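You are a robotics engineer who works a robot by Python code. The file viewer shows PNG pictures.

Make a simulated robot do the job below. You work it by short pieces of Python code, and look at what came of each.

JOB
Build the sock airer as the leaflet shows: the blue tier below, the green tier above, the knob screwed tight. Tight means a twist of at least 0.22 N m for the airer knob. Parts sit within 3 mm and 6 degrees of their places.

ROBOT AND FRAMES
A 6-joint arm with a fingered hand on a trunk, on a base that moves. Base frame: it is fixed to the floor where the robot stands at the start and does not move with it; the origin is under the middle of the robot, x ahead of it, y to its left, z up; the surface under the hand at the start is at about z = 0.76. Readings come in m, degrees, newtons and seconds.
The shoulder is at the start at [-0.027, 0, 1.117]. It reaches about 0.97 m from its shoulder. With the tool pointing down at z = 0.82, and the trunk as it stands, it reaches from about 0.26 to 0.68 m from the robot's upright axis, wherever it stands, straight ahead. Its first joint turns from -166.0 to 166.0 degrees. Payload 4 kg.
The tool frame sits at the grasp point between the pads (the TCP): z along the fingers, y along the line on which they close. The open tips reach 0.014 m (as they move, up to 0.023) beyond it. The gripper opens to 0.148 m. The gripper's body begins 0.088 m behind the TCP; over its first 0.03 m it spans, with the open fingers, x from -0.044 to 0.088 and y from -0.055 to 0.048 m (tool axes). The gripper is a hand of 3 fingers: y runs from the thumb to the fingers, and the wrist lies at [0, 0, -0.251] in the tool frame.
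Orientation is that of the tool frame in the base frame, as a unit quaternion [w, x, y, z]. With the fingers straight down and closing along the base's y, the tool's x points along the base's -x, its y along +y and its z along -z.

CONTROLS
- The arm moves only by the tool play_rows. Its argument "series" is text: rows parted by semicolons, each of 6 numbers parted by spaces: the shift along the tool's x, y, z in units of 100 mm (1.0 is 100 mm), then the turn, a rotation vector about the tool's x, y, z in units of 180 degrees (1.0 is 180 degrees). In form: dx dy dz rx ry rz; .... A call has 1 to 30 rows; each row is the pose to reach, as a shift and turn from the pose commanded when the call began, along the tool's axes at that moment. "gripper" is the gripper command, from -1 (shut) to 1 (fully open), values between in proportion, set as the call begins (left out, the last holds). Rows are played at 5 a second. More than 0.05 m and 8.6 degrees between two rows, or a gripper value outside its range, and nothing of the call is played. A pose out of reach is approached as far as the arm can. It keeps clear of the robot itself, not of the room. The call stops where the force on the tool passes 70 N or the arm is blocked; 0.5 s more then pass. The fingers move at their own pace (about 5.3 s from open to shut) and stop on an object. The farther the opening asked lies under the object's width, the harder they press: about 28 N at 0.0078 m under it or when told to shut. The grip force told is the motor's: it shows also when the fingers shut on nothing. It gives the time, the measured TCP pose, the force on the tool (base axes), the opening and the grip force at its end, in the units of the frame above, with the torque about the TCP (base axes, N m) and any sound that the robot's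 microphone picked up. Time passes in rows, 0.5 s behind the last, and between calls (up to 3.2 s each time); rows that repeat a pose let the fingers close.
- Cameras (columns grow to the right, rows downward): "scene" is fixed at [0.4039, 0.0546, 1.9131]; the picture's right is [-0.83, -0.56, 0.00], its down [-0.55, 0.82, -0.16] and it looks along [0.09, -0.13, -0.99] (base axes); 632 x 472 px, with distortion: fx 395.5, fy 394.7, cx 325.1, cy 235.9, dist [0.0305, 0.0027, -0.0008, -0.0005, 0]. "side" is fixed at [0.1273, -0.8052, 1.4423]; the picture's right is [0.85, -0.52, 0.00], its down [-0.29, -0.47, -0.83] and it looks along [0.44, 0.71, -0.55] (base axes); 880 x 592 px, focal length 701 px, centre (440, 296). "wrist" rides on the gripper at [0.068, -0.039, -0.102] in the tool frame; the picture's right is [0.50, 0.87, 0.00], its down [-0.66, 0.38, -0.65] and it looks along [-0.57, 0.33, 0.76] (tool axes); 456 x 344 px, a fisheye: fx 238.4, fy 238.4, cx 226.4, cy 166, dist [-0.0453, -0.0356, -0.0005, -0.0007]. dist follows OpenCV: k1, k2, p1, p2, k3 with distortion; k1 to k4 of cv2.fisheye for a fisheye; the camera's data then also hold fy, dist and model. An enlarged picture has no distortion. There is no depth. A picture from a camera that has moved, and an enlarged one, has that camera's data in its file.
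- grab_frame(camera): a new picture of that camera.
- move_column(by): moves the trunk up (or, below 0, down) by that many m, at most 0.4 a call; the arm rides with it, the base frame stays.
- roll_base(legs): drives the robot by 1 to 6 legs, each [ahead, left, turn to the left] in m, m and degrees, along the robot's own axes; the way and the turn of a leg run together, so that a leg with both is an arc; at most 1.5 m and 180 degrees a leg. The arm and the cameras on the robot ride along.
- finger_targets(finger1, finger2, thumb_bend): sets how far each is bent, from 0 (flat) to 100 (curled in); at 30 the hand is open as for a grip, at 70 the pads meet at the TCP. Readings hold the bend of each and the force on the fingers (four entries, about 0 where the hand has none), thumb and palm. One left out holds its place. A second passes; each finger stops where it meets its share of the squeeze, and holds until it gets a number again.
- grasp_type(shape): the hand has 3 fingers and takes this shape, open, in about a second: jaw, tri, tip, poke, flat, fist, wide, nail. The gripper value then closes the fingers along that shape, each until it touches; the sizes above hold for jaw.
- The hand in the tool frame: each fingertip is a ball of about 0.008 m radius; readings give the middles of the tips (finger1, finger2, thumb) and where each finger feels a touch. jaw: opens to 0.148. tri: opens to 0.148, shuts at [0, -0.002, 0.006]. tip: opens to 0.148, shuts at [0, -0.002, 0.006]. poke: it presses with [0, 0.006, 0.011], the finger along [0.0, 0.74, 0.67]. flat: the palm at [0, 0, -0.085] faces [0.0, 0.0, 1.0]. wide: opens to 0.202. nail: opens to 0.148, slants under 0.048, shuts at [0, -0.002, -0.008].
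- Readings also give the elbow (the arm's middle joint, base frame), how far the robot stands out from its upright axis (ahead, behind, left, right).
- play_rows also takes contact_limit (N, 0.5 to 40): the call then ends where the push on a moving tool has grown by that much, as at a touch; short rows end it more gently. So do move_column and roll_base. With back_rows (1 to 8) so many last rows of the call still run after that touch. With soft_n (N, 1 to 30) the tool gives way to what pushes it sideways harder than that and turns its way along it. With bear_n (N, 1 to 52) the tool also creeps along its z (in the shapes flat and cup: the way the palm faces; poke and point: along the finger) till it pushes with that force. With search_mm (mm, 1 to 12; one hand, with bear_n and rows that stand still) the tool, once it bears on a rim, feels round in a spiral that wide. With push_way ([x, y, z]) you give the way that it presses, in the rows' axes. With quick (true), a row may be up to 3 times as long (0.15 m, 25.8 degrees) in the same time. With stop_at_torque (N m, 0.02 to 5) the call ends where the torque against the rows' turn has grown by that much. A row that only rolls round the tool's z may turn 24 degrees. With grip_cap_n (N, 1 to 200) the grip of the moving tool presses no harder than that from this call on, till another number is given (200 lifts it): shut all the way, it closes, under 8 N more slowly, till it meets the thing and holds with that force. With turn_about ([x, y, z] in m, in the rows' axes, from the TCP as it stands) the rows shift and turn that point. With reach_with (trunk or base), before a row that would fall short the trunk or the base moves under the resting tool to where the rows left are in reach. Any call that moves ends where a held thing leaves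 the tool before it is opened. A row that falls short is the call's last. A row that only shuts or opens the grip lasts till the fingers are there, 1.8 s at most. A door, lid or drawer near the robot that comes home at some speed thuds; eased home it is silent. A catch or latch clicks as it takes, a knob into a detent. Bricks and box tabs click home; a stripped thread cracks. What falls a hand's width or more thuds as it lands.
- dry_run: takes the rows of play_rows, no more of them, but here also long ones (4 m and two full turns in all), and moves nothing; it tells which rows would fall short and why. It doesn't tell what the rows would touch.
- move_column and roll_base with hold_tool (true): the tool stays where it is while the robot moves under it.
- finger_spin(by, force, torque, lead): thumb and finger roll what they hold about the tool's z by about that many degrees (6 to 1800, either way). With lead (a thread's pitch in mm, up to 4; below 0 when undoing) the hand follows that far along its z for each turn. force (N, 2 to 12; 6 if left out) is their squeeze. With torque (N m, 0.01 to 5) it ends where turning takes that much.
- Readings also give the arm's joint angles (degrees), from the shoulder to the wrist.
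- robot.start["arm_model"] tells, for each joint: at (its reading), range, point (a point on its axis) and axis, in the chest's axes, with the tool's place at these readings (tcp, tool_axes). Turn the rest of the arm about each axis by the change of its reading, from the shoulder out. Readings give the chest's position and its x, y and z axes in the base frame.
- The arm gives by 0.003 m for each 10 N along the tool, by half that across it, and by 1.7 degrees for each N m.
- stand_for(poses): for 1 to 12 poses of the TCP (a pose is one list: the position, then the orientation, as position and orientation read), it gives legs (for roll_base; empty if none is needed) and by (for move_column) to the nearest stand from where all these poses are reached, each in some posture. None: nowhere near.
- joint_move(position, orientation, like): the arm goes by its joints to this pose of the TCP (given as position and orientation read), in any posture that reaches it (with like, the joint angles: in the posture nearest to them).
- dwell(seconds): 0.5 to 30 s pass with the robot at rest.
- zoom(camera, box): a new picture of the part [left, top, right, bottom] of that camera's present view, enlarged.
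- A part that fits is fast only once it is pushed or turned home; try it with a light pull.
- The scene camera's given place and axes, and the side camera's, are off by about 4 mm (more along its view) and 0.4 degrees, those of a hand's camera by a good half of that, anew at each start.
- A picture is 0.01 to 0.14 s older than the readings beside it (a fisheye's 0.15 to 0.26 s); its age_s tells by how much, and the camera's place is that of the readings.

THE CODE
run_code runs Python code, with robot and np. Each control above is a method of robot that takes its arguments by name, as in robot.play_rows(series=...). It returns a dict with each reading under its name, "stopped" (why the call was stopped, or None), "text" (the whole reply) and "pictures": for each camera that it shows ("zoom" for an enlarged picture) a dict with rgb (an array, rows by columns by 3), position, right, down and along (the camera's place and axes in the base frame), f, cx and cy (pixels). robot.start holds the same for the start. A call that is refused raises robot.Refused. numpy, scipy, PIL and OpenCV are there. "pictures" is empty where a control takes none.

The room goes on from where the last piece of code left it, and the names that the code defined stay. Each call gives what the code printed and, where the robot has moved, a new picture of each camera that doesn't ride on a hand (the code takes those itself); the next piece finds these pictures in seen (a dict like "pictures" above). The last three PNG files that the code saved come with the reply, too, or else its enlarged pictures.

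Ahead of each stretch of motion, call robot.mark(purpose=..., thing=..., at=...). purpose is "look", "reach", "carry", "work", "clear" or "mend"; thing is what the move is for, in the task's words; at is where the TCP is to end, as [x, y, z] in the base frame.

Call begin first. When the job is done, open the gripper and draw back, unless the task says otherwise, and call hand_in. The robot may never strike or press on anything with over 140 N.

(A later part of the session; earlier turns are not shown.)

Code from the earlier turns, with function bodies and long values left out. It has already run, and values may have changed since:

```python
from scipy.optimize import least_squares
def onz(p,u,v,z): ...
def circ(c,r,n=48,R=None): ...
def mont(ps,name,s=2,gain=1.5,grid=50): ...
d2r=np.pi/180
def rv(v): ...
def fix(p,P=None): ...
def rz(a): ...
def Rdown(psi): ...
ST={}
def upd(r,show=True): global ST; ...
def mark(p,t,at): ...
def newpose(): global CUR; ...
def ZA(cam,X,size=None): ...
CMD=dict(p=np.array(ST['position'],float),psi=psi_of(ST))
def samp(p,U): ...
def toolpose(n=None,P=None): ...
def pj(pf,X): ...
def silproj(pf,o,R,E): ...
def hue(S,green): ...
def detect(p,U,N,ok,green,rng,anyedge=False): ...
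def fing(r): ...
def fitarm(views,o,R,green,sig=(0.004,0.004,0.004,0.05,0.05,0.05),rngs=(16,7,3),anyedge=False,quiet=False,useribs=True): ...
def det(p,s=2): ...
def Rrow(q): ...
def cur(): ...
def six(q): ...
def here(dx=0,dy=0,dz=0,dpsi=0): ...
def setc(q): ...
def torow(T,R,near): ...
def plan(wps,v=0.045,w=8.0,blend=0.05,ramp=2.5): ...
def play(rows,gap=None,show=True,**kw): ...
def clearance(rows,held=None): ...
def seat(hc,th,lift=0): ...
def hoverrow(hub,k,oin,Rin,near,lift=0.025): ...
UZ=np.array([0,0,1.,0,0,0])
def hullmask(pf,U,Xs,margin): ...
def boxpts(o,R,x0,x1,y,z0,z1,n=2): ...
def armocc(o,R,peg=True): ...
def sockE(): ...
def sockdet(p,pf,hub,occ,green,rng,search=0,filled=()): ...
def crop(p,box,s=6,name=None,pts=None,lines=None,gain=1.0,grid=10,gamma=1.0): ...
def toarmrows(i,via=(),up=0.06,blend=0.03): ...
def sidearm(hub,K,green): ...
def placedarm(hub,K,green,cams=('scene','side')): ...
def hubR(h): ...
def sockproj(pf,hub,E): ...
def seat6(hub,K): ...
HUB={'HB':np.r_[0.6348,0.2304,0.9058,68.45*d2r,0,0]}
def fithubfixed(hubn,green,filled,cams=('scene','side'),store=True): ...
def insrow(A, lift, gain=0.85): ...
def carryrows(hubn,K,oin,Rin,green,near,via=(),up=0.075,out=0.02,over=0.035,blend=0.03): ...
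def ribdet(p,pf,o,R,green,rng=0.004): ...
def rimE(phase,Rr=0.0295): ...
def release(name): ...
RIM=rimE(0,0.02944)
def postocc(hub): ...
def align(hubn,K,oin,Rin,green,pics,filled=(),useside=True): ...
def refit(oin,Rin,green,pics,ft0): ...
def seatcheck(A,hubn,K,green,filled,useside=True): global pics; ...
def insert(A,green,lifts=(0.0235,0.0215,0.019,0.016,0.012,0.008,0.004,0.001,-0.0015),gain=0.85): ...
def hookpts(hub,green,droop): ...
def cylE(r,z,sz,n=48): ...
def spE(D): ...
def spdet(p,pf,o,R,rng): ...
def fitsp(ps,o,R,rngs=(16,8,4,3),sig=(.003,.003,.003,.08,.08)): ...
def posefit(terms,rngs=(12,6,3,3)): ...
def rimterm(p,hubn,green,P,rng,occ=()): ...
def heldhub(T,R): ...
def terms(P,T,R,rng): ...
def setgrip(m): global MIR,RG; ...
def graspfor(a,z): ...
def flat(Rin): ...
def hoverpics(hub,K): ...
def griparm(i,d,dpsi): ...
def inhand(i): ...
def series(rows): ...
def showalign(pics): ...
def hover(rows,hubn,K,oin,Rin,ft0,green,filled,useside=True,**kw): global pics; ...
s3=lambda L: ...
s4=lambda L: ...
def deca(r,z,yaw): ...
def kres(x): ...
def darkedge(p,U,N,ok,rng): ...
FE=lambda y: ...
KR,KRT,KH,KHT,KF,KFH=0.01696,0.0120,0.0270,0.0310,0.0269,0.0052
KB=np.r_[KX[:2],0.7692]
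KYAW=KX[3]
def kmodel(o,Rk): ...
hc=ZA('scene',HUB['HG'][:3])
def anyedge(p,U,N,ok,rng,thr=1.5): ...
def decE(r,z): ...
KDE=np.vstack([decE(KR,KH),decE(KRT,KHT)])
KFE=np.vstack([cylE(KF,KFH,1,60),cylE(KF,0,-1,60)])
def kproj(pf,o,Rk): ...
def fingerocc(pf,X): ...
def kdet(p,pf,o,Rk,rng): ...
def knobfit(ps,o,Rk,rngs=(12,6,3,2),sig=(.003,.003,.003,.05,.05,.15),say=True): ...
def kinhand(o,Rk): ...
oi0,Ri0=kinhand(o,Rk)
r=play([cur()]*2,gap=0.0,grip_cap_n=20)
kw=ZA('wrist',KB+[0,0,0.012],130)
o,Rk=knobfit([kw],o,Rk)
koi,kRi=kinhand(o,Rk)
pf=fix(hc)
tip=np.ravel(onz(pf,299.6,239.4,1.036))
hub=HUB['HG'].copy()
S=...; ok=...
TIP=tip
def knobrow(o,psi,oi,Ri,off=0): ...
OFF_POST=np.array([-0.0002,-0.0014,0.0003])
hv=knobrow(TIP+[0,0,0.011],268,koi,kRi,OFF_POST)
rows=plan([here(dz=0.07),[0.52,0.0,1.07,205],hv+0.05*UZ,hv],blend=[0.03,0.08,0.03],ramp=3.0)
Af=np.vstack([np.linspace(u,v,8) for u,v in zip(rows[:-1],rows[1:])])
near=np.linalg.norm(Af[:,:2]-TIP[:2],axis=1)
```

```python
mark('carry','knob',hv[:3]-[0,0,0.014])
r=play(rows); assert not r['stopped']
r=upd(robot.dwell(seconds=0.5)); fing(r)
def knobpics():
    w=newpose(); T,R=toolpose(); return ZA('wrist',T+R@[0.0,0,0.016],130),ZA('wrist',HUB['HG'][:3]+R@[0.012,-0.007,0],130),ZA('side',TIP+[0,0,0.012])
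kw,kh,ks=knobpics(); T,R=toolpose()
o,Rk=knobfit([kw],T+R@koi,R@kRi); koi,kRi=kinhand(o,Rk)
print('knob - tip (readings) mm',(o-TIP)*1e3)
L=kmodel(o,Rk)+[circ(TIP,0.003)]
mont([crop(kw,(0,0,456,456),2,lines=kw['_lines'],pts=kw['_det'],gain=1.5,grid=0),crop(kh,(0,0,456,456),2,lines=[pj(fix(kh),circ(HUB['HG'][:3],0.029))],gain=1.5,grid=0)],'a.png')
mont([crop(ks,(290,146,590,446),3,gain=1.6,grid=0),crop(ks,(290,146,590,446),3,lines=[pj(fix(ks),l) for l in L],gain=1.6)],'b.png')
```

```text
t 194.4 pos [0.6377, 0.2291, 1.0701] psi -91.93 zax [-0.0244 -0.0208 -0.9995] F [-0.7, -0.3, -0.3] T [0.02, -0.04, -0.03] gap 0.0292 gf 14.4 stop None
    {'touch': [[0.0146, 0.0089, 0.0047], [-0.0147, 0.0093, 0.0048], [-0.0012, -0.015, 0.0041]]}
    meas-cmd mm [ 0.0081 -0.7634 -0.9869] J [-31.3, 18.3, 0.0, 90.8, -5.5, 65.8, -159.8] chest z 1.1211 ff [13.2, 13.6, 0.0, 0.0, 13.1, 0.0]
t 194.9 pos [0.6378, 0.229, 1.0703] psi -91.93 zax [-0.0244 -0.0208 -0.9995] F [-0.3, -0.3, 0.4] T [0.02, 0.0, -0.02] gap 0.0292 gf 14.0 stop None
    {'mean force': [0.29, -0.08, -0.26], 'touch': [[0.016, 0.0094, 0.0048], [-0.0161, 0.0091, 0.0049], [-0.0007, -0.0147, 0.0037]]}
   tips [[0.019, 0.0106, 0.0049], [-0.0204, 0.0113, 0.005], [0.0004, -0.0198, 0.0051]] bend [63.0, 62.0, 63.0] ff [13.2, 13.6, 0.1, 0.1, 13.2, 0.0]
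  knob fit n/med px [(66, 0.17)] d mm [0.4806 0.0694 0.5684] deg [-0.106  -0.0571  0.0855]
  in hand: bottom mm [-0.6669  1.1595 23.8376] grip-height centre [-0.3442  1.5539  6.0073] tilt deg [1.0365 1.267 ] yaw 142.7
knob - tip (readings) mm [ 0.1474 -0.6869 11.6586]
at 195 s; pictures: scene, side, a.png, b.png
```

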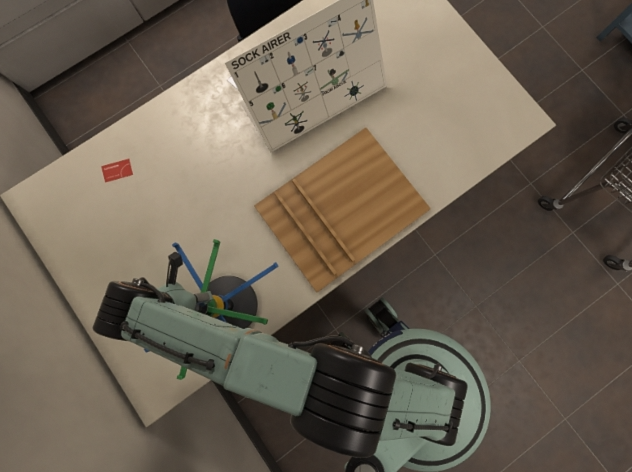

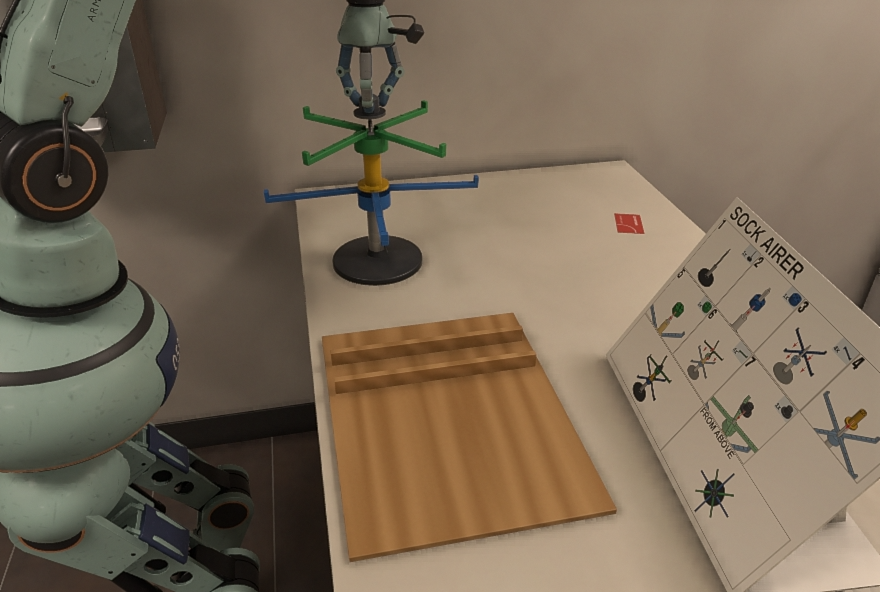

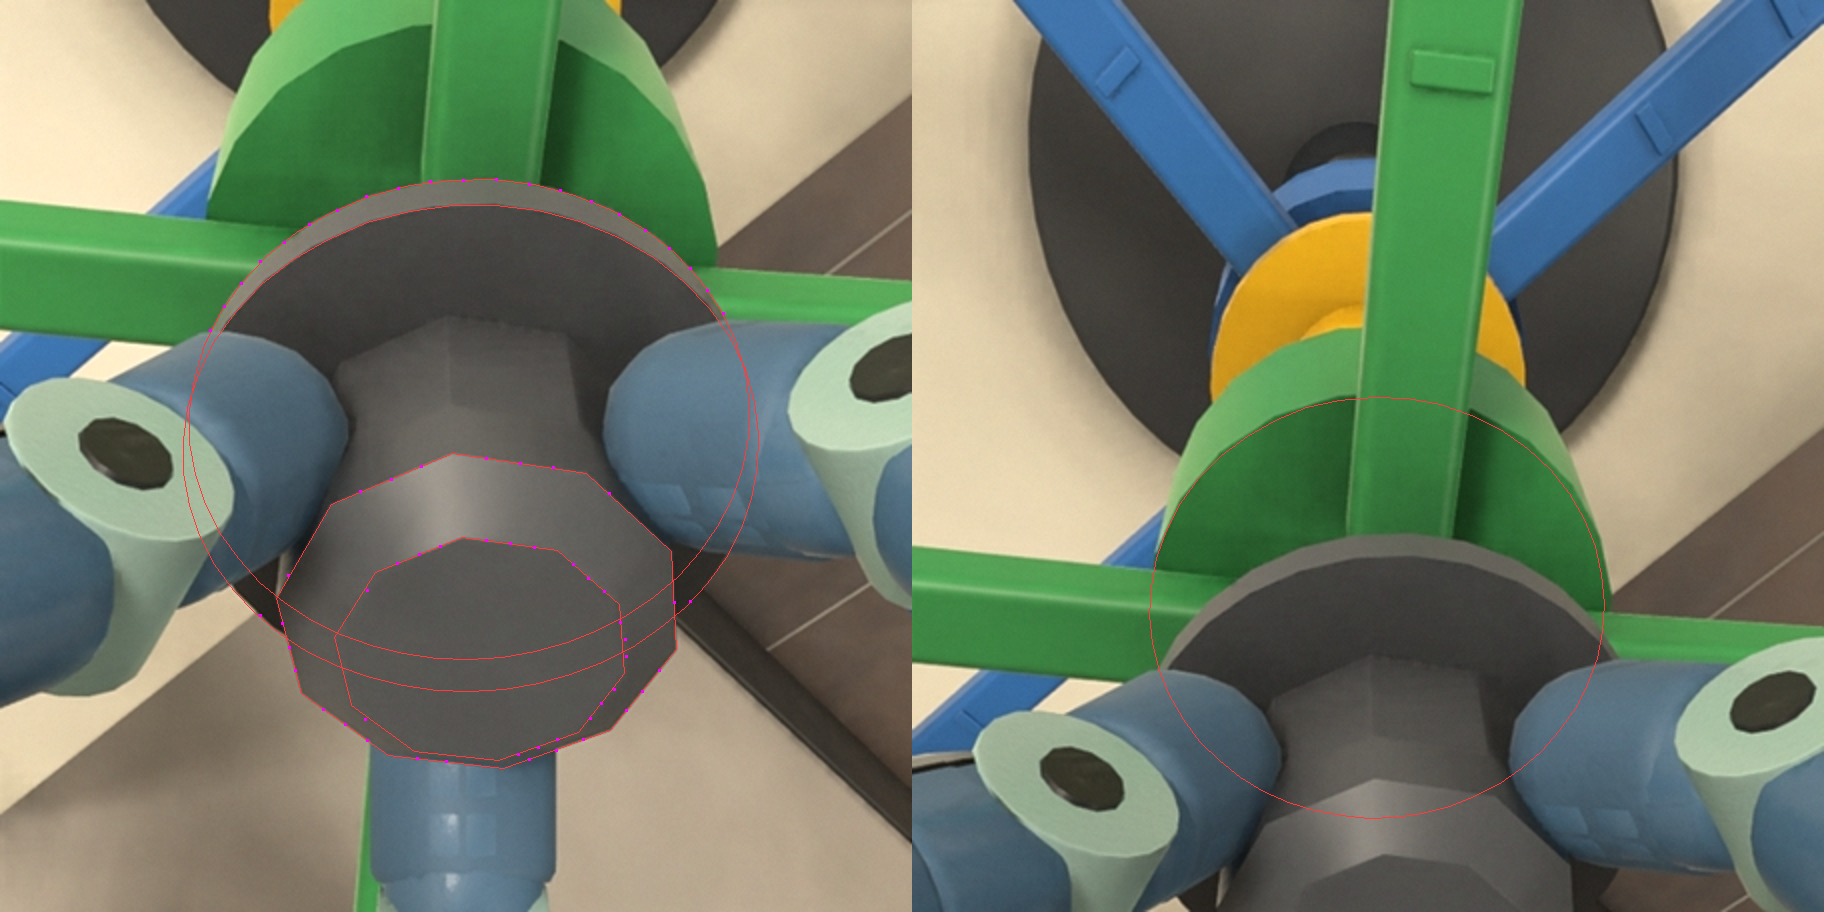

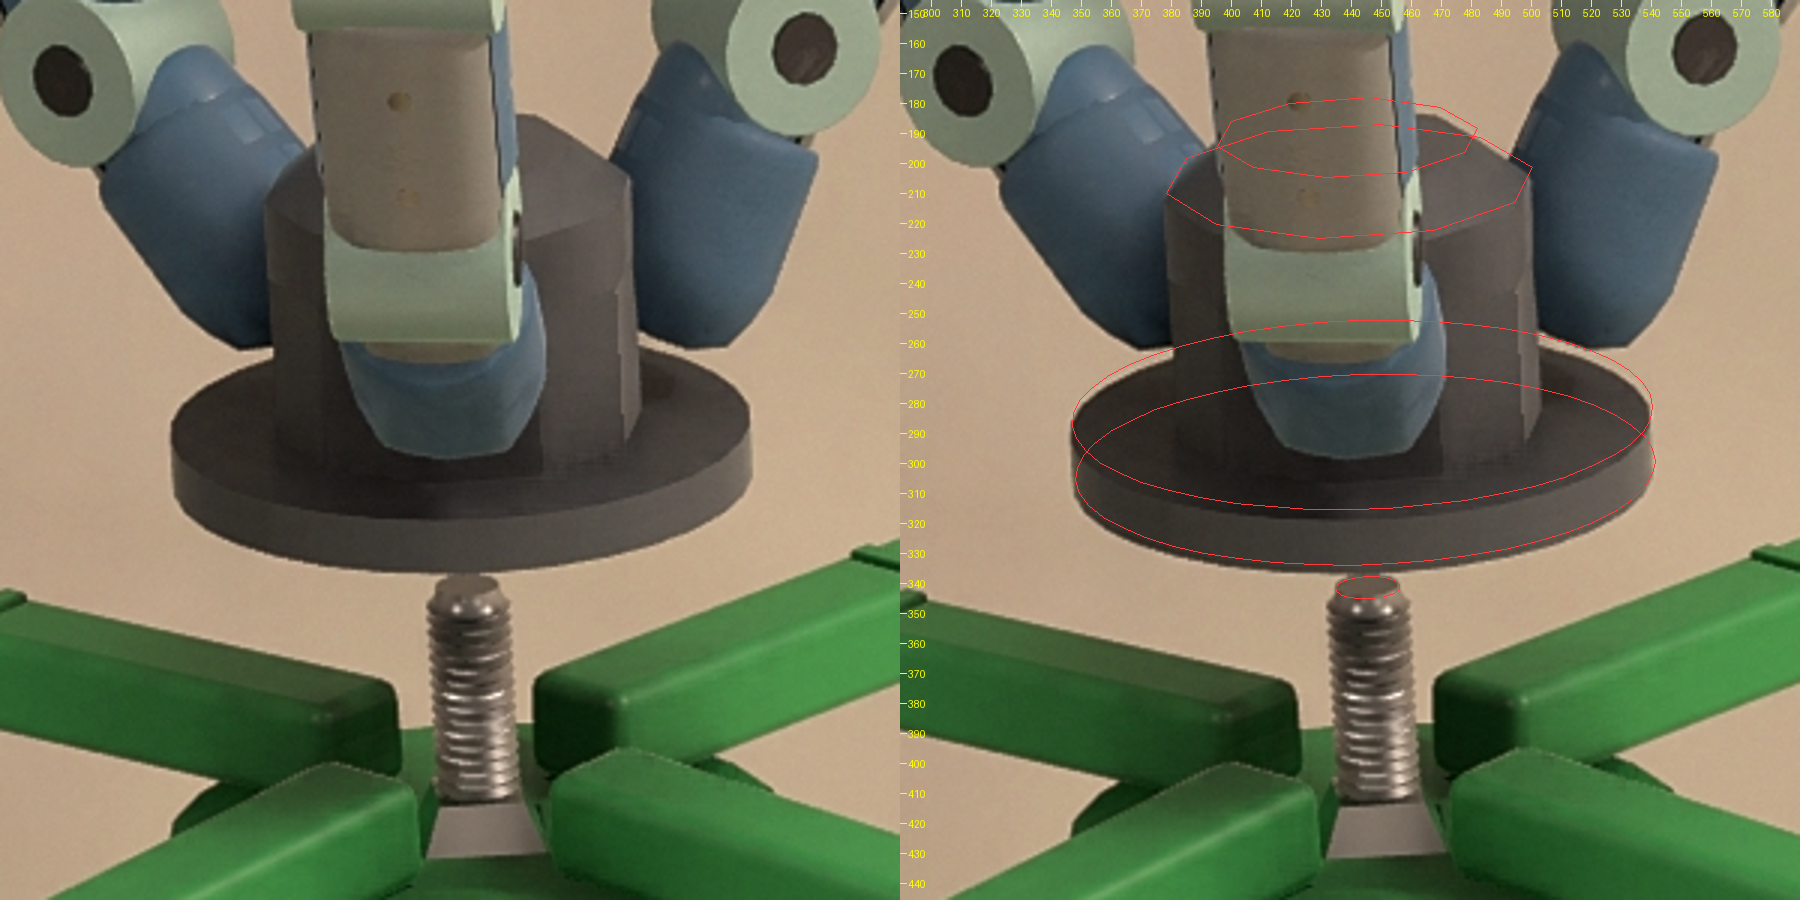

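```python
HR=np.linalg.norm(RIM[0,:2]); print('hub R',HR,RIM[0],set(np.round(RIM[:,2],4)))
def toprim(pf,hub):
    X=circ(hub[:3],HR+RIM[0,9],97)[:-1]; U=pj(pf,X); t=np.roll(U,-1,0)-np.roll(U,1,0); t/=np.linalg.norm(t,axis=1)[:,None]; return X,U,np.c_[-t[:,1],t[:,0]]
def kterms(P,T,R,rng):
    hub=HUB['HG']; o,Rk=T+R@koi,R@kRi
    pf=fix(kh,P); X,U,N=toprim(pf,hub); occ=[np.vstack(kmodel(o,Rk))]+[boxpts(*seat6(hub,k),-0.048,0.05,0.006,0,-0.0097,6) for k in range(4)]
    ok=~hullmask(pf,U,occ,5)&~fingerocc(pf,X); v=pf['position'][:2]-X[:,:2]; ok&=((X[:,:2]-hub[:2])*v).sum(1)/HR/np.linalg.norm(v,axis=1)>0.3
    Q,ok=anyedge(kh,U,N,ok,min(rng,5)); f1=lambda P,T,R:((toprim(fix(kh,P),hub)[1][ok]-Q[ok])*N[ok]).sum(1)/.6
    f2=rimterm(kh,'HG',1,P,min(rng,5),[np.vstack(kmodel(o,Rk))]+[np.vstack([circ(T+R@t,0.016),circ(T+R@(np.array(t)*[2.5,2.5,0]+[0,0,-0.04]),0.016)]) for t in ST['fingertips']]); kh['_det']=np.vstack([kh['_det'],Q[ok]])
    ps=fix(ks); U2,N2,ok2=silproj(ps,o,Rk,KFE); ok2&=~hullmask(ps,U2,[o+np.vstack([deca(KR,KFH,0),deca(KR,KH,0)])@Rk.T],8)&~hullmask(ps,U2,[np.vstack([circ(TIP,0.004),circ(TIP-[0,0,0.02],0.004)])],10); Q2,ok2=darkedge(ks,U2,N2,ok2,min(rng,6)); ks['_det']=Q2[ok2]
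    f3=lambda P,T,R:((silproj(ps,T+R@koi,R@kRi,KFE[ok2])[0]-Q2[ok2])*N2[ok2]).sum(1)/.5
    return [f1,f2,f3]
T,R=posefit(kterms); o,Rk=T+R@koi,R@kRi; print('knob - tip mm',(o-TIP)*1e3,'tilt deg',Rk[:2,2]/d2r)
mont([crop(kh,(0,0,456,456),2,pts=kh['_det'],gain=1.5,grid=0),crop(ks,(290,146,590,446),3,lines=[pj(fix(ks),l) for l in kmodel(o,Rk)],pts=ks['_det'],gain=1.6)],'a.png')
```

```text
hub R 0.02931182013813153 [0.0293 0.0011 0.     0.9914 0.1305 0.     0.     0.     1.     0.     5.    ] {np.float64(0.0), np.float64(-0.026)}
  n/med [(20, 0.74), (31, 0.35), (41, 0.3)] hand-cmd [-0.4162 -1.3643 -0.6896] [-0.0249 -0.0243 -0.9994]
knob - tip mm [ 0.2031 -0.0532 10.5853] tilt deg [0.1277 0.3981]
at 195 s; pictures: a.png
```

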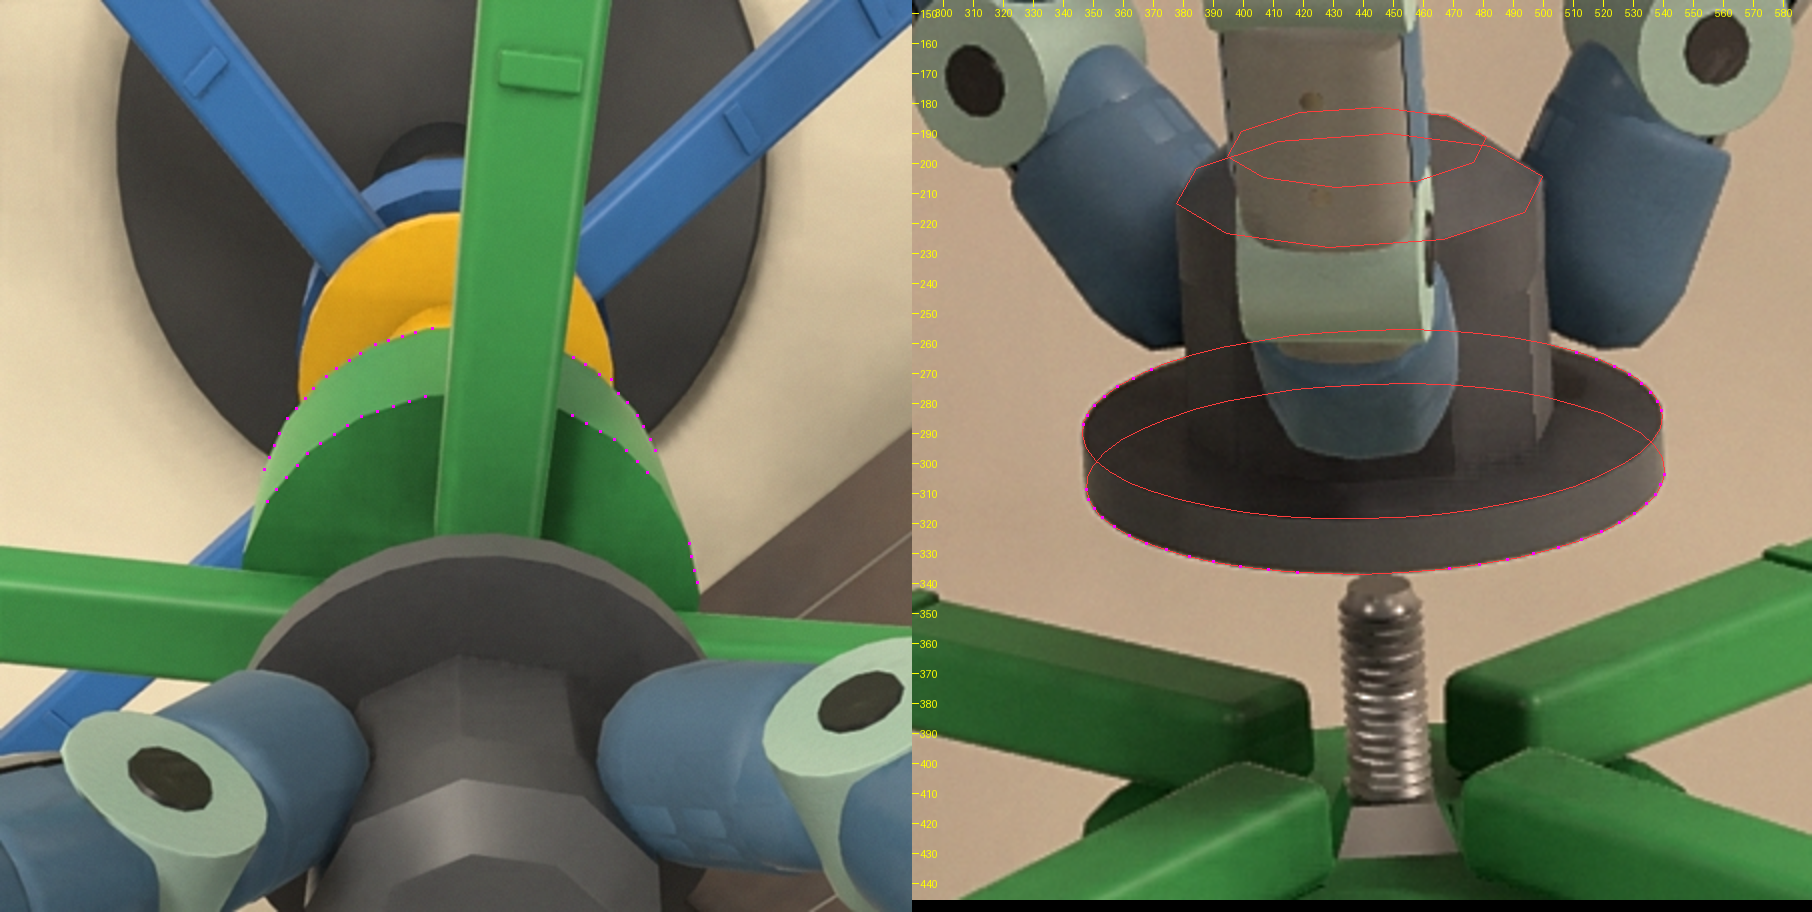

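View /workdir/runs/start0/a.png

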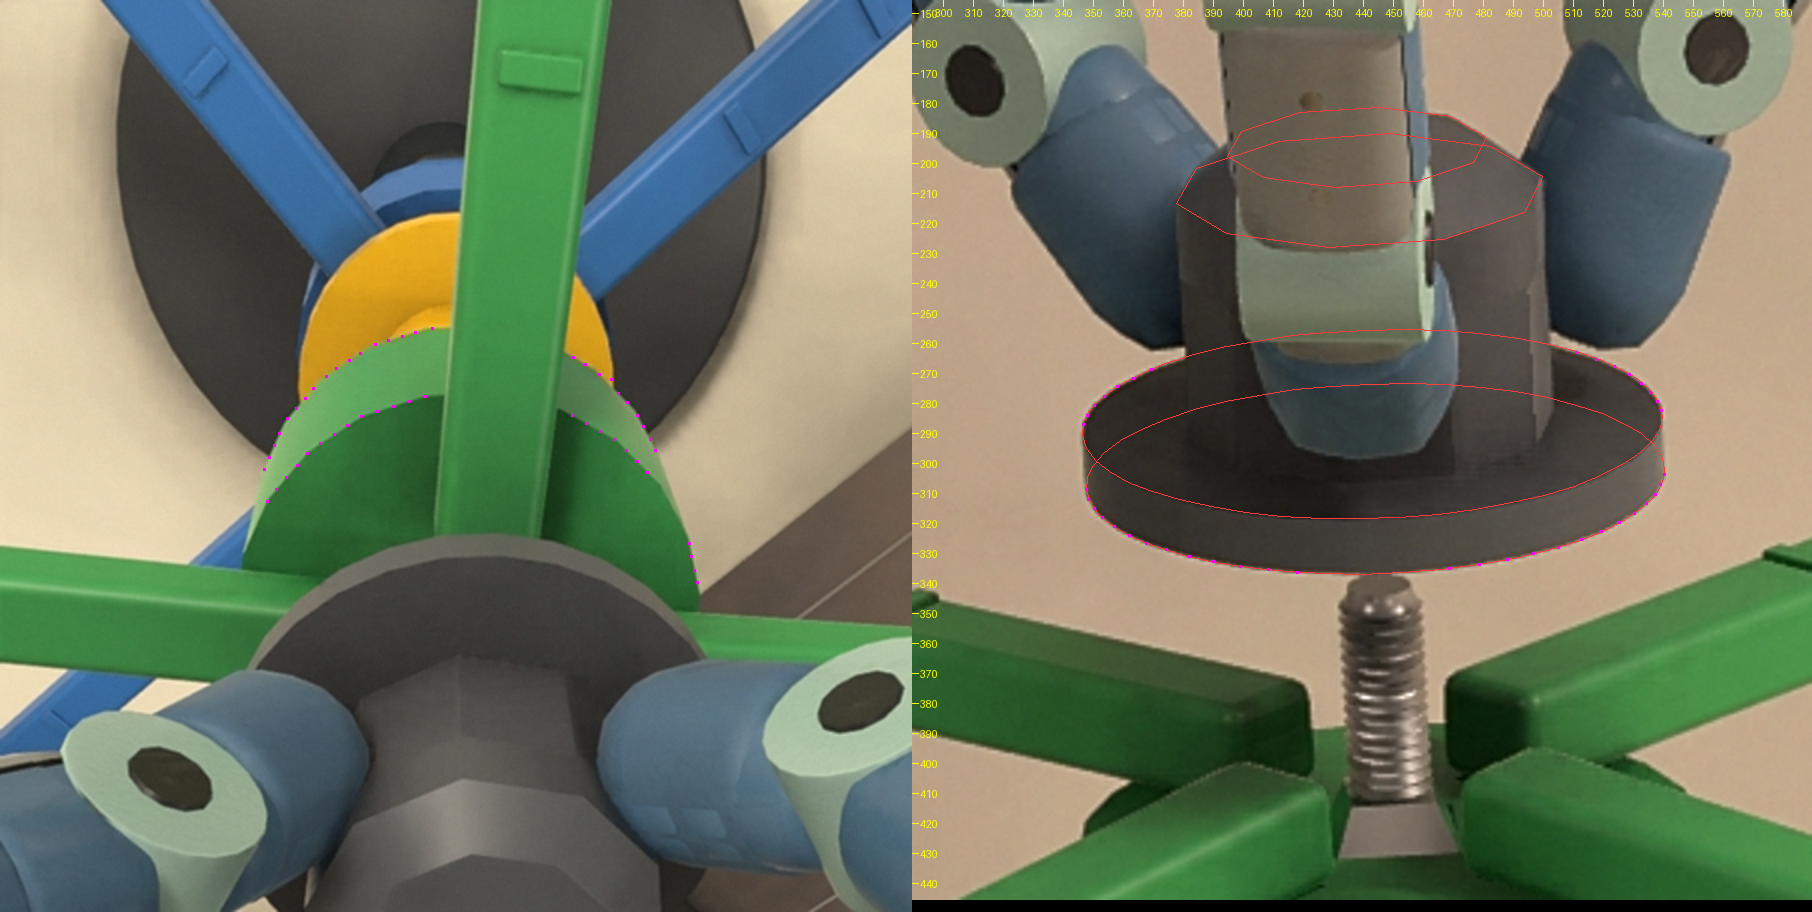

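```python
OFF_POST=T-CMD['p']; e=o-TIP
dz=[0.003,0.0065,0.0095]+list(np.arange(0.0112,0.0235,0.0011))
r=play([here(-e[0],-e[1],-z) for z in dz],contact_limit=2.5); fing(r)
def sideknob(o,Rk,say=True,zr=None):
    """knob's flange from the side camera: height, sideways offset, tilts"""
    global ks
    ks=ZA('side',TIP+[0,0,0.005]); ps=fix(ks); v=(TIP-ps['position'])*[1,1,0]; v/=np.linalg.norm(v); s=np.array([v[1],-v[0],0]); x=np.zeros(4); sig=np.array([.003,.005,.05,.05])
    pose=lambda x:(o+x[0]*s+[0,0,x[1]],rv(x[2]*v+x[3]*s)@Rk)
    for rng in (10,5,3,2):
        o2,R2=pose(x); U,N,ok=silproj(ps,o2,R2,KFE); ok&=~hullmask(ps,U,[o2+np.vstack([circ([0,0,KFH],KR),circ([0,0,KH],KR)])@R2.T],6)&~fingerocc(ps,o2+KFE[:,:3]@R2.T); Q,ok=darkedge(ks,U,N,ok,rng)
        f=lambda x:((silproj(ps,*pose(x),KFE[ok])[0]-Q[ok])*N[ok]).sum(1)/.5
        x=least_squares(lambda x:np.r_[f(x),x/sig],x,x_scale=sig,loss='soft_l1' if rng>4 else 'cauchy').x
    o2,R2=pose(x); ks['_det']=Q[ok]; ks['_lines']=[pj(ps,l) for l in kmodel(o2,R2)]
    if say: print('  side: n %d med %.2f px; bottom below tip %.2f mm, sideways %.2f mm, tilt'%(ok.sum(),np.median(np.abs(f(x)))*.5,(TIP-o2)[2]*1e3,(o2-TIP)@s*1e3),R2[:2,2]/d2r)
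    return o2,R2
def kstate(show=True):
    global kw,koi,kRi,KO,KRK
    w=newpose(); T,R=toolpose(); kw=ZA('wrist',T+R@[0.0,0,0.016],130); o,Rk=knobfit([kw],T+R@koi,R@kRi); koi,kRi=kinhand(o,Rk)
    KO,KRK=sideknob(np.r_[TIP[:2],(CMD['p']+OFF_POST)[2]-koi[2]],Rk)
    if show: mont([crop(kw,(0,0,456,456),2,lines=kw['_lines'],pts=kw['_det'],gain=1.5,grid=0),crop(ks,(290,146,590,446),3,pts=ks['_det'],gain=1.6)],'a.png')
kstate(); print(cur())
```

```text
t 198.3 pos [0.6374, 0.2287, 1.0499] psi -91.93 zax [-0.0244 -0.0208 -0.9995] F [0.6, -1.0, 1.5] T [0.03, -0.01, 0.04] gap 0.0292 gf 13.8 stop stopped in row 15: the force on the tool changed by as much as was asked; the commanded pose now lies on the row's line, as far along as the tool got
    {'touch': [[0.0149, 0.009, 0.0059], [-0.0157, 0.0092, 0.0038], [-0.0008, -0.0146, 0.0044]], 'stopped in row 15': "the force on the tool changed by as much as was asked; the commanded pose now lies on the row's line, as far along as the tool got"}
    meas-cmd mm [-0.0888 -1.2166  0.    ] J [-31.1, 19.4, 0.0, 92.6, -5.6, 62.8, -159.7] chest z 1.1211 ff [12.8, 13.4, 0.0, 0.0, 12.7, 0.1]
   tips [[0.0193, 0.0123, 0.0049], [-0.0204, 0.0113, 0.005], [0.0004, -0.0198, 0.0051]] bend [63.0, 62.0, 63.0] ff [12.8, 13.4, 0.0, 0.0, 12.7, 0.1]
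  knob fit n/med px [(68, 0.18)] d mm [-0.0786 -0.0448  0.1541] deg [ 0.2072 -0.0904 -0.1282]
  in hand: bottom mm [-0.6821  1.2138 23.6844] grip-height centre [-0.2974  1.6305  6.0091] tilt deg [1.2464 1.3502] yaw 142.8
  side: n 42 med 0.09 px; bottom below tip 9.71 mm, sideways -0.05 mm, tilt [0.1181 0.2473]
[  0.6375   0.2299   1.0499 268.      -1.2057   1.1407]
at 198 s; pictures: scene, side, a.png
```

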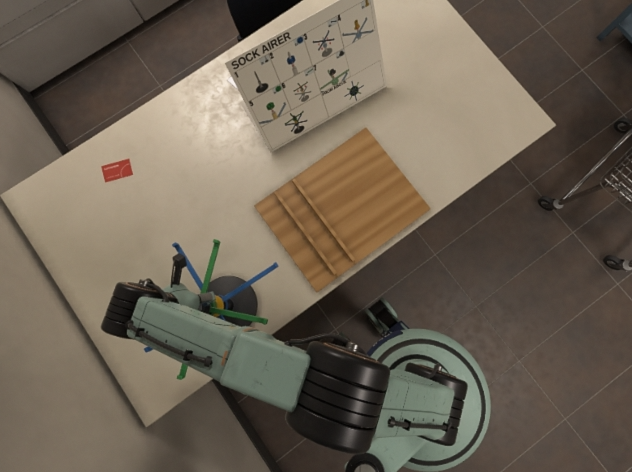

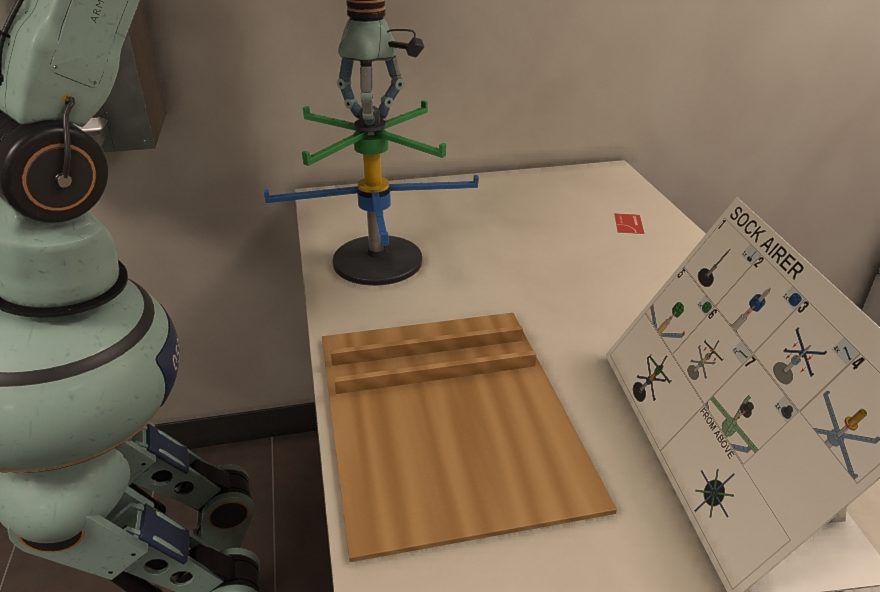

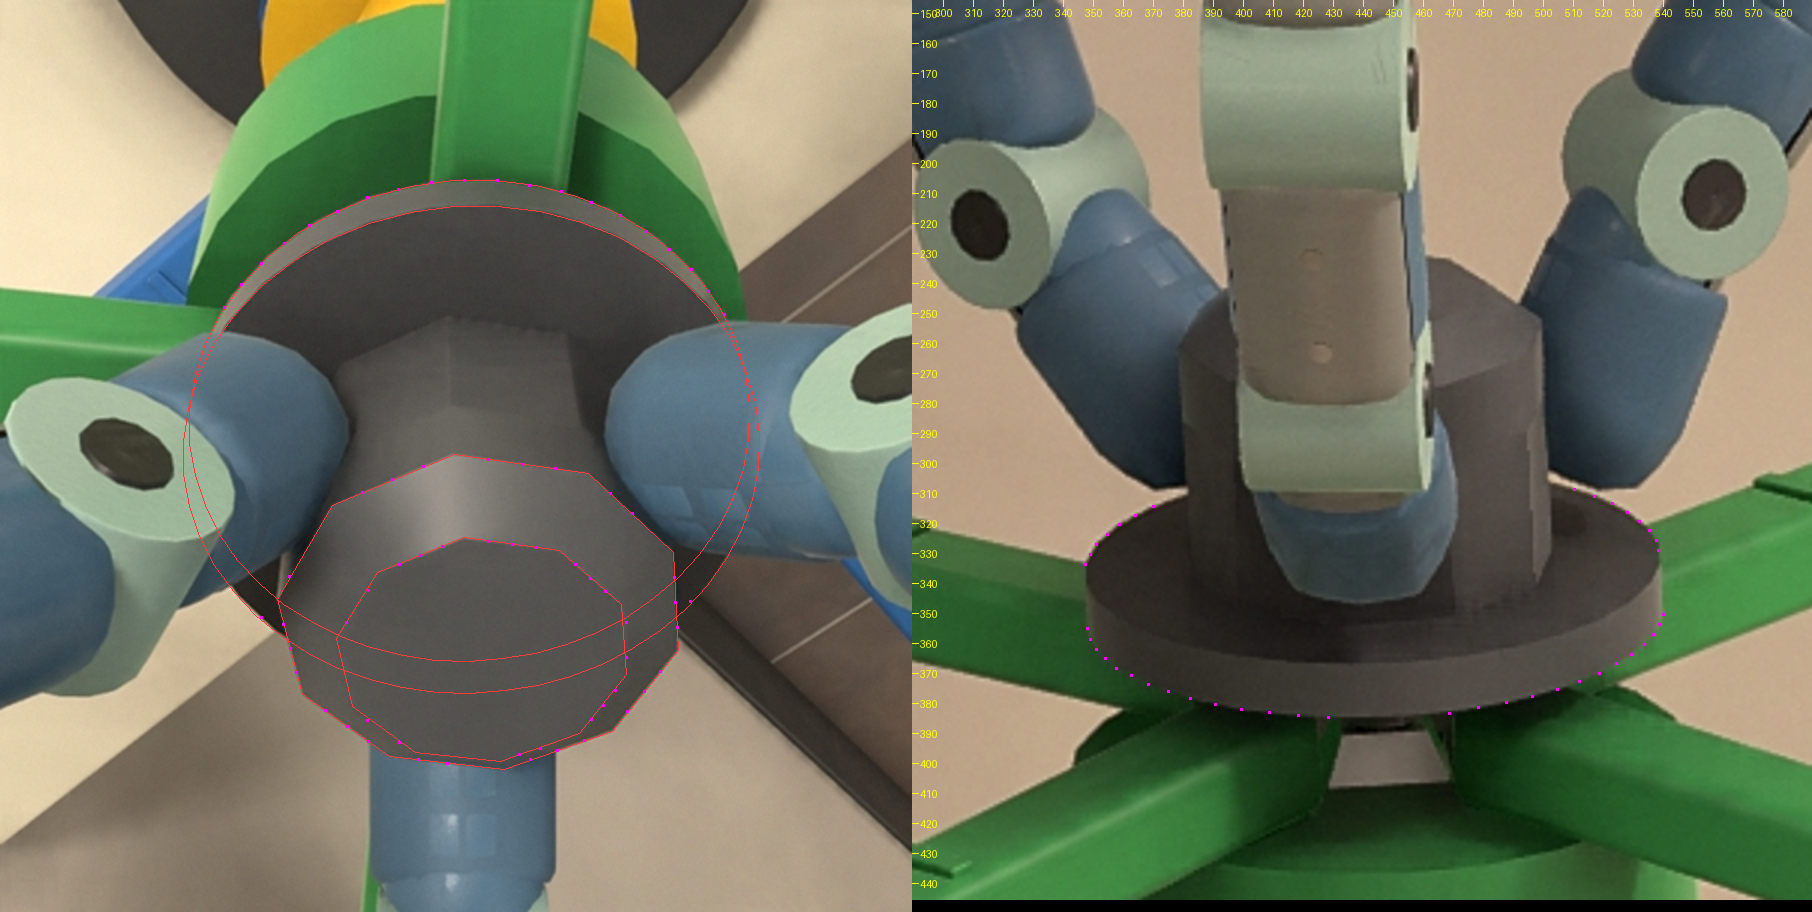

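```python
def ramped(total,step,ramp=2.5):
    for n in range(1,200):
        k=np.arange(n); st=np.minimum(1,np.minimum((k+1)/(ramp+0.5),(n-k)/(ramp+0.5)))
        if st.sum()*step>=abs(total): break
    return np.cumsum(st)/st.sum()*total
def screwrows(angs,pitch,pre=0.0):
    c0=cur(); c=c0[:3]+Rrow(c0).apply(koi); out=[]
    for a in angs: out.append(np.r_[c+rz(-a*d2r)@(c0[:3]-c)-[0,0,pre+pitch*a/360],c0[3]-a,c0[4:]])
    return np.array(out)
rows=screwrows(ramped(324,13.5),0.0015,0.0005); print(len(rows),rows[-1])
t=robot.dry_run(series=series(rows))['text']; print(t[:200]); assert t.startswith('every')
mark('work','knob',rows[-1,:3])
C0=cur()
try: r=play(rows,stop_at_torque=0.17)
except robot.Refused as ex:
    print('refused:',ex); r=play(rows,stop_at_torque=0.17,quick=True)
fing(r); kstate(); print(cur())
```

```text
26 [  0.6373   0.231    1.0481 -56.      -1.2057   1.1407]
every row is in reach
fingertips at the last pose, as now bent (base frame): [[0.638, 0.207, 1.044], [0.617, 0.24, 1.043], [0.654, 0.241, 1.043]]
t 203.8 pos [0.6376, 0.2291, 1.0492] psi -55.79 zax [-0.0015 -0.0241 -0.9997] F [-0.7, 0.0, 2.9] T [0.0, -0.02, 0.04] gap 0.0293 gf 20.3 stop None
    {'touch': [[0.0152, 0.009, 0.0046], [-0.0155, 0.0085, 0.0044], [-0.0004, -0.0151, 0.0051]]}
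    meas-cmd mm [ 0.2777 -1.8696  1.15  ] J [-31.4, 18.9, 0.0, 93.7, -6.2, 61.1, 164.8] chest z 1.1211 ff [18.5, 18.8, 0.0, 0.0, 18.1, 0.1]
   tips [[0.0193, 0.0123, 0.0049], [-0.0204, 0.0113, 0.005], [0.0003, -0.0187, 0.0048]] bend [63.0, 62.0, 63.0] ff [18.5, 18.8, 0.0, 0.0, 18.1, 0.1]
  knob fit n/med px [(64, 0.17)] d mm [-0.3332  0.0841  0.6533] deg [-0.4868  0.2467  0.3718]
  in hand: bottom mm [-0.8447  1.6022 23.0346] grip-height centre [-0.5522  1.8615  6.0045] tilt deg [0.9839 0.8723] yaw 142.4
  side: n 34 med 0.12 px; bottom below tip 10.82 mm, sideways -0.04 mm, tilt [0.1136 0.17  ]
[  0.6373   0.231    1.0481 -56.      -1.2057   1.1407]
at 204 s; pictures: scene, side, a.png
```

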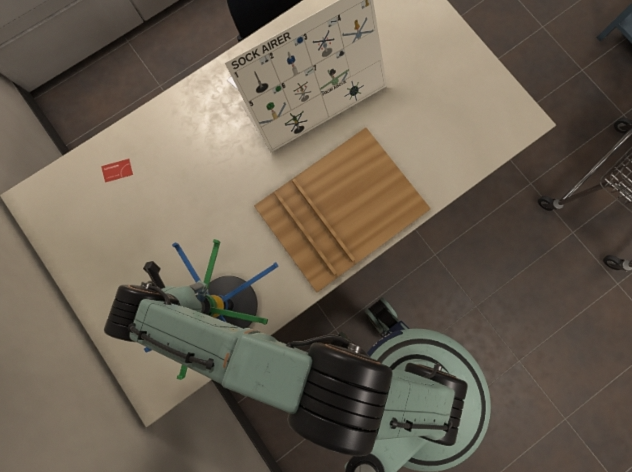

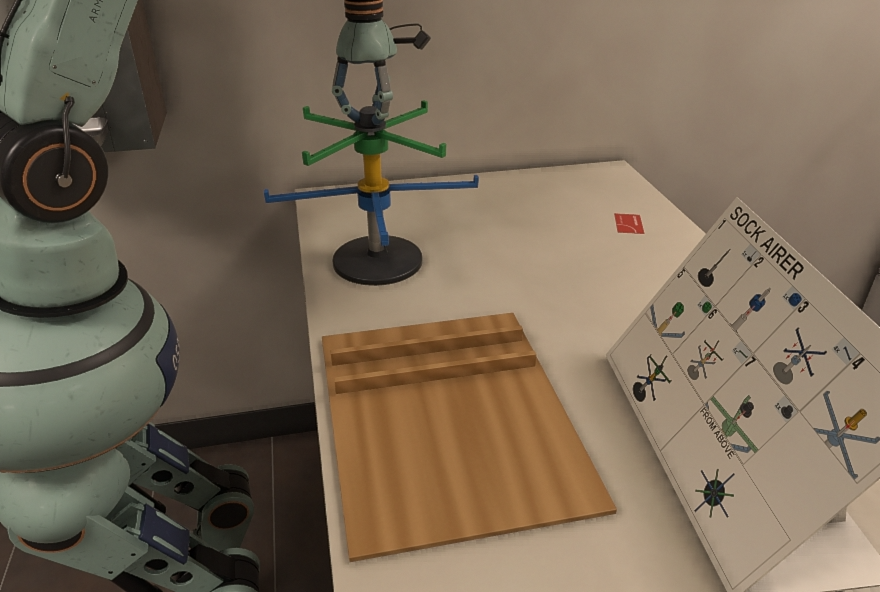

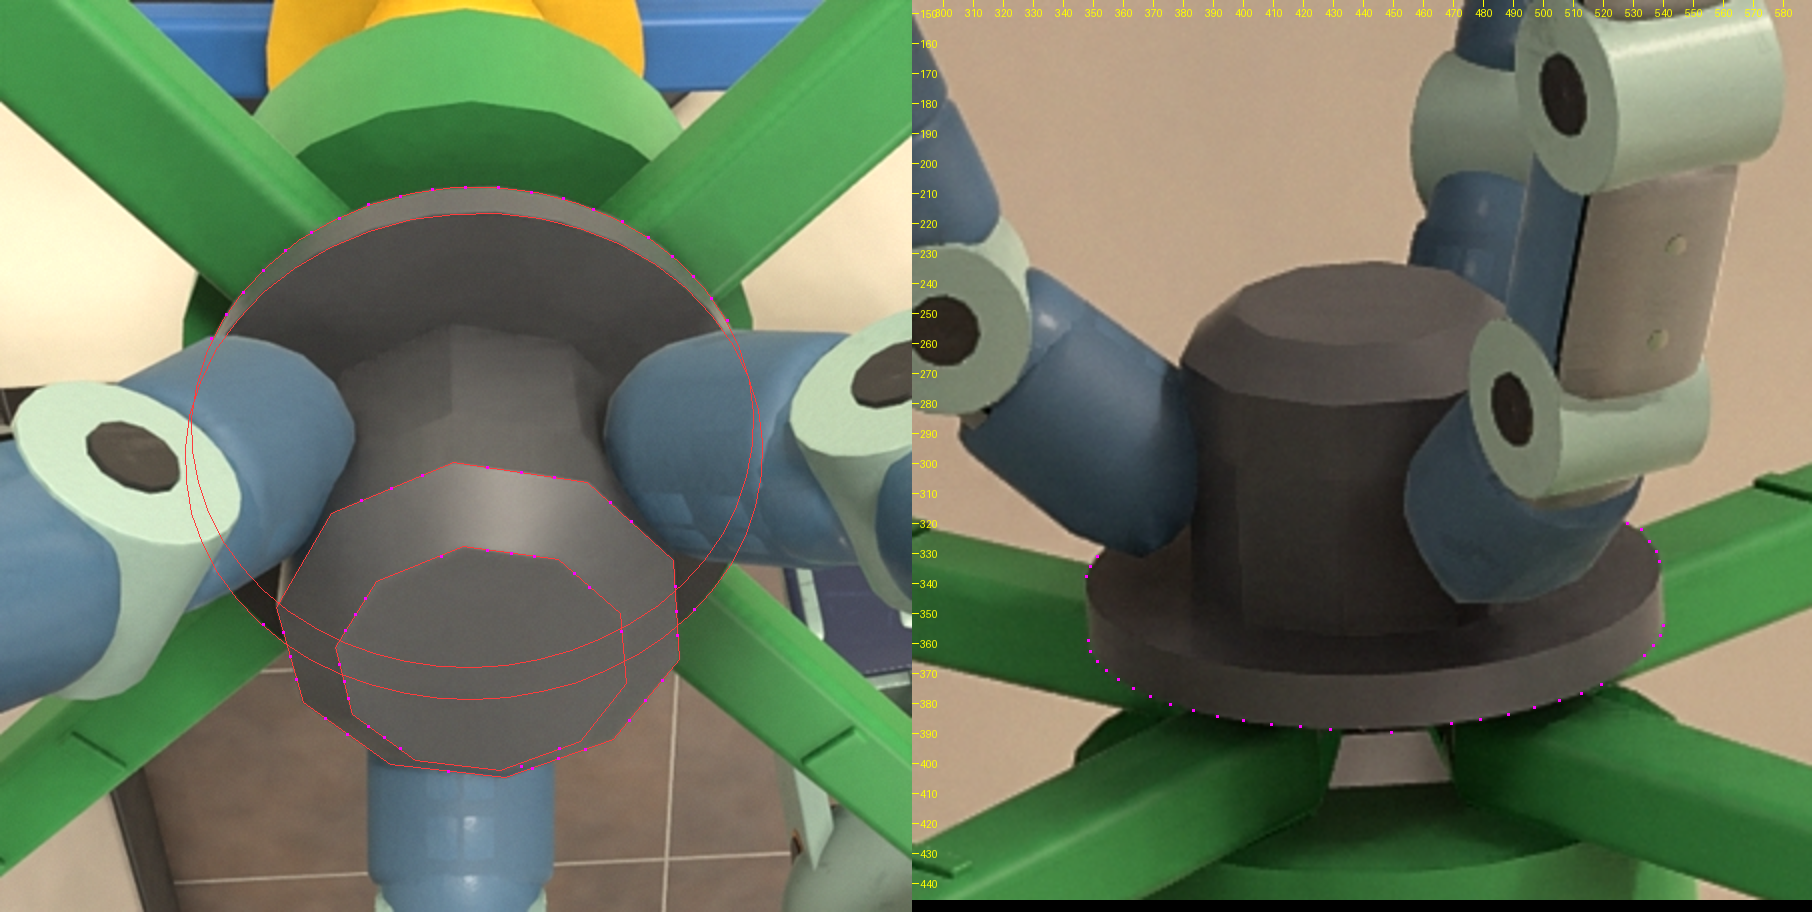

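```python
AX=(TIP-OFF_POST)[:2]
def windback(zb,psi=268.0,ecc=(-0.0003,0.0008)):
    c0=cur(); tgt=np.array([0,0,0,psi,0,0.]); e0=Rdown(c0[3]).inv().apply(np.r_[AX-c0[:2],0]); e1=np.r_[ecc,0]; z1=zb+0.024+0.0005; out=[c0]
    for a in ramped(psi-c0[3],22.5,1.5):
        f=a/(psi-c0[3]); xy=AX-Rdown(c0[3]+a).apply(e0+(e1-e0)*f)[:2]; out.append(np.r_[xy,c0[2]+(z1-c0[2])*min(1,3*f),c0[3]+a,c0[4:]*(1-f)])
    return np.array(out)
rows=windback(KO[2]); print(len(rows),rows[-1])
t=robot.dry_run(series=series(rows))['text']; assert t.startswith('every'),t
mark('work','knob',rows[-1,:3])
r=play(rows,gap=0.045); fing(r); assert not r['stopped']
r=play([cur()]*2,gap=0.0); fing(r)
koi=np.array([-0.0003,0.001,0.024]); kRi=rz(142.4*d2r)@np.diag([1,-1,-1.]); kstate()
```

```text
17 [  0.6365   0.2297   1.0497 268.      -0.       0.    ]
t 208.4 pos [0.6359, 0.2288, 1.0495] psi -91.94 zax [-0.0015 -0.0042 -1.    ] F [0.2, -0.6, 0.4] T [0.01, 0.0, 0.0] gap 0.0465 gf 0.0 stop None
    meas-cmd mm [-0.6473 -0.9165 -0.1823] J [-30.8, 18.4, 0.0, 94.3, -5.0, 60.6, -160.2] chest z 1.1211 ff [0.0, 0.0, 0.1, 0.0, 0.1, 0.0]
   tips [[0.0259, 0.0161, 0.0041], [-0.0271, 0.0162, 0.0065], [-0.0003, -0.0315, 0.0052]] bend [58.0, 58.0, 58.0] ff [0.0, 0.0, 0.1, 0.0, 0.1, 0.0]
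t 210.4 pos [0.636, 0.2289, 1.0497] psi -91.94 zax [-0.0029 -0.0056 -1.    ] F [-0.6, -0.1, -2.7] T [0.0, -0.01, -0.02] gap 0.0294 gf 20.8 stop None
    {'mean force': [0.28, -0.03, -0.13], 'touch': [[0.015, 0.0092, 0.0045], [-0.0154, 0.009, 0.0039], [-0.0003, -0.0146, 0.0046]]}
    meas-cmd mm [-0.5473 -0.8165  0.0177] J [-30.8, 18.5, 0.0, 94.3, -5.0, 60.5, -160.2] chest z 1.1211 ff [16.4, 17.0, 0.1, 0.1, 17.2, 0.0]
   tips [[0.0194, 0.0104, 0.0046], [-0.0189, 0.0116, 0.0049], [-0.0002, -0.0198, 0.0051]] bend [63.0, 63.0, 63.0] ff [16.4, 17.0, 0.1, 0.1, 17.2, 0.0]
  knob fit n/med px [(65, 0.19)] d mm [-0.2592 -0.36    0.7886] deg [ 0.2146 -0.042   0.2369]
  in hand: bottom mm [ 0.004   1.2369 23.2131] grip-height centre [0.0687 1.2474 6.0001] tilt deg [0.2155 0.0349] yaw 142.2
  side: n 41 med 0.10 px; bottom below tip 10.82 mm, sideways -0.02 mm, tilt [0.076  0.2034]
at 210 s; pictures: scene, side, a.png
```

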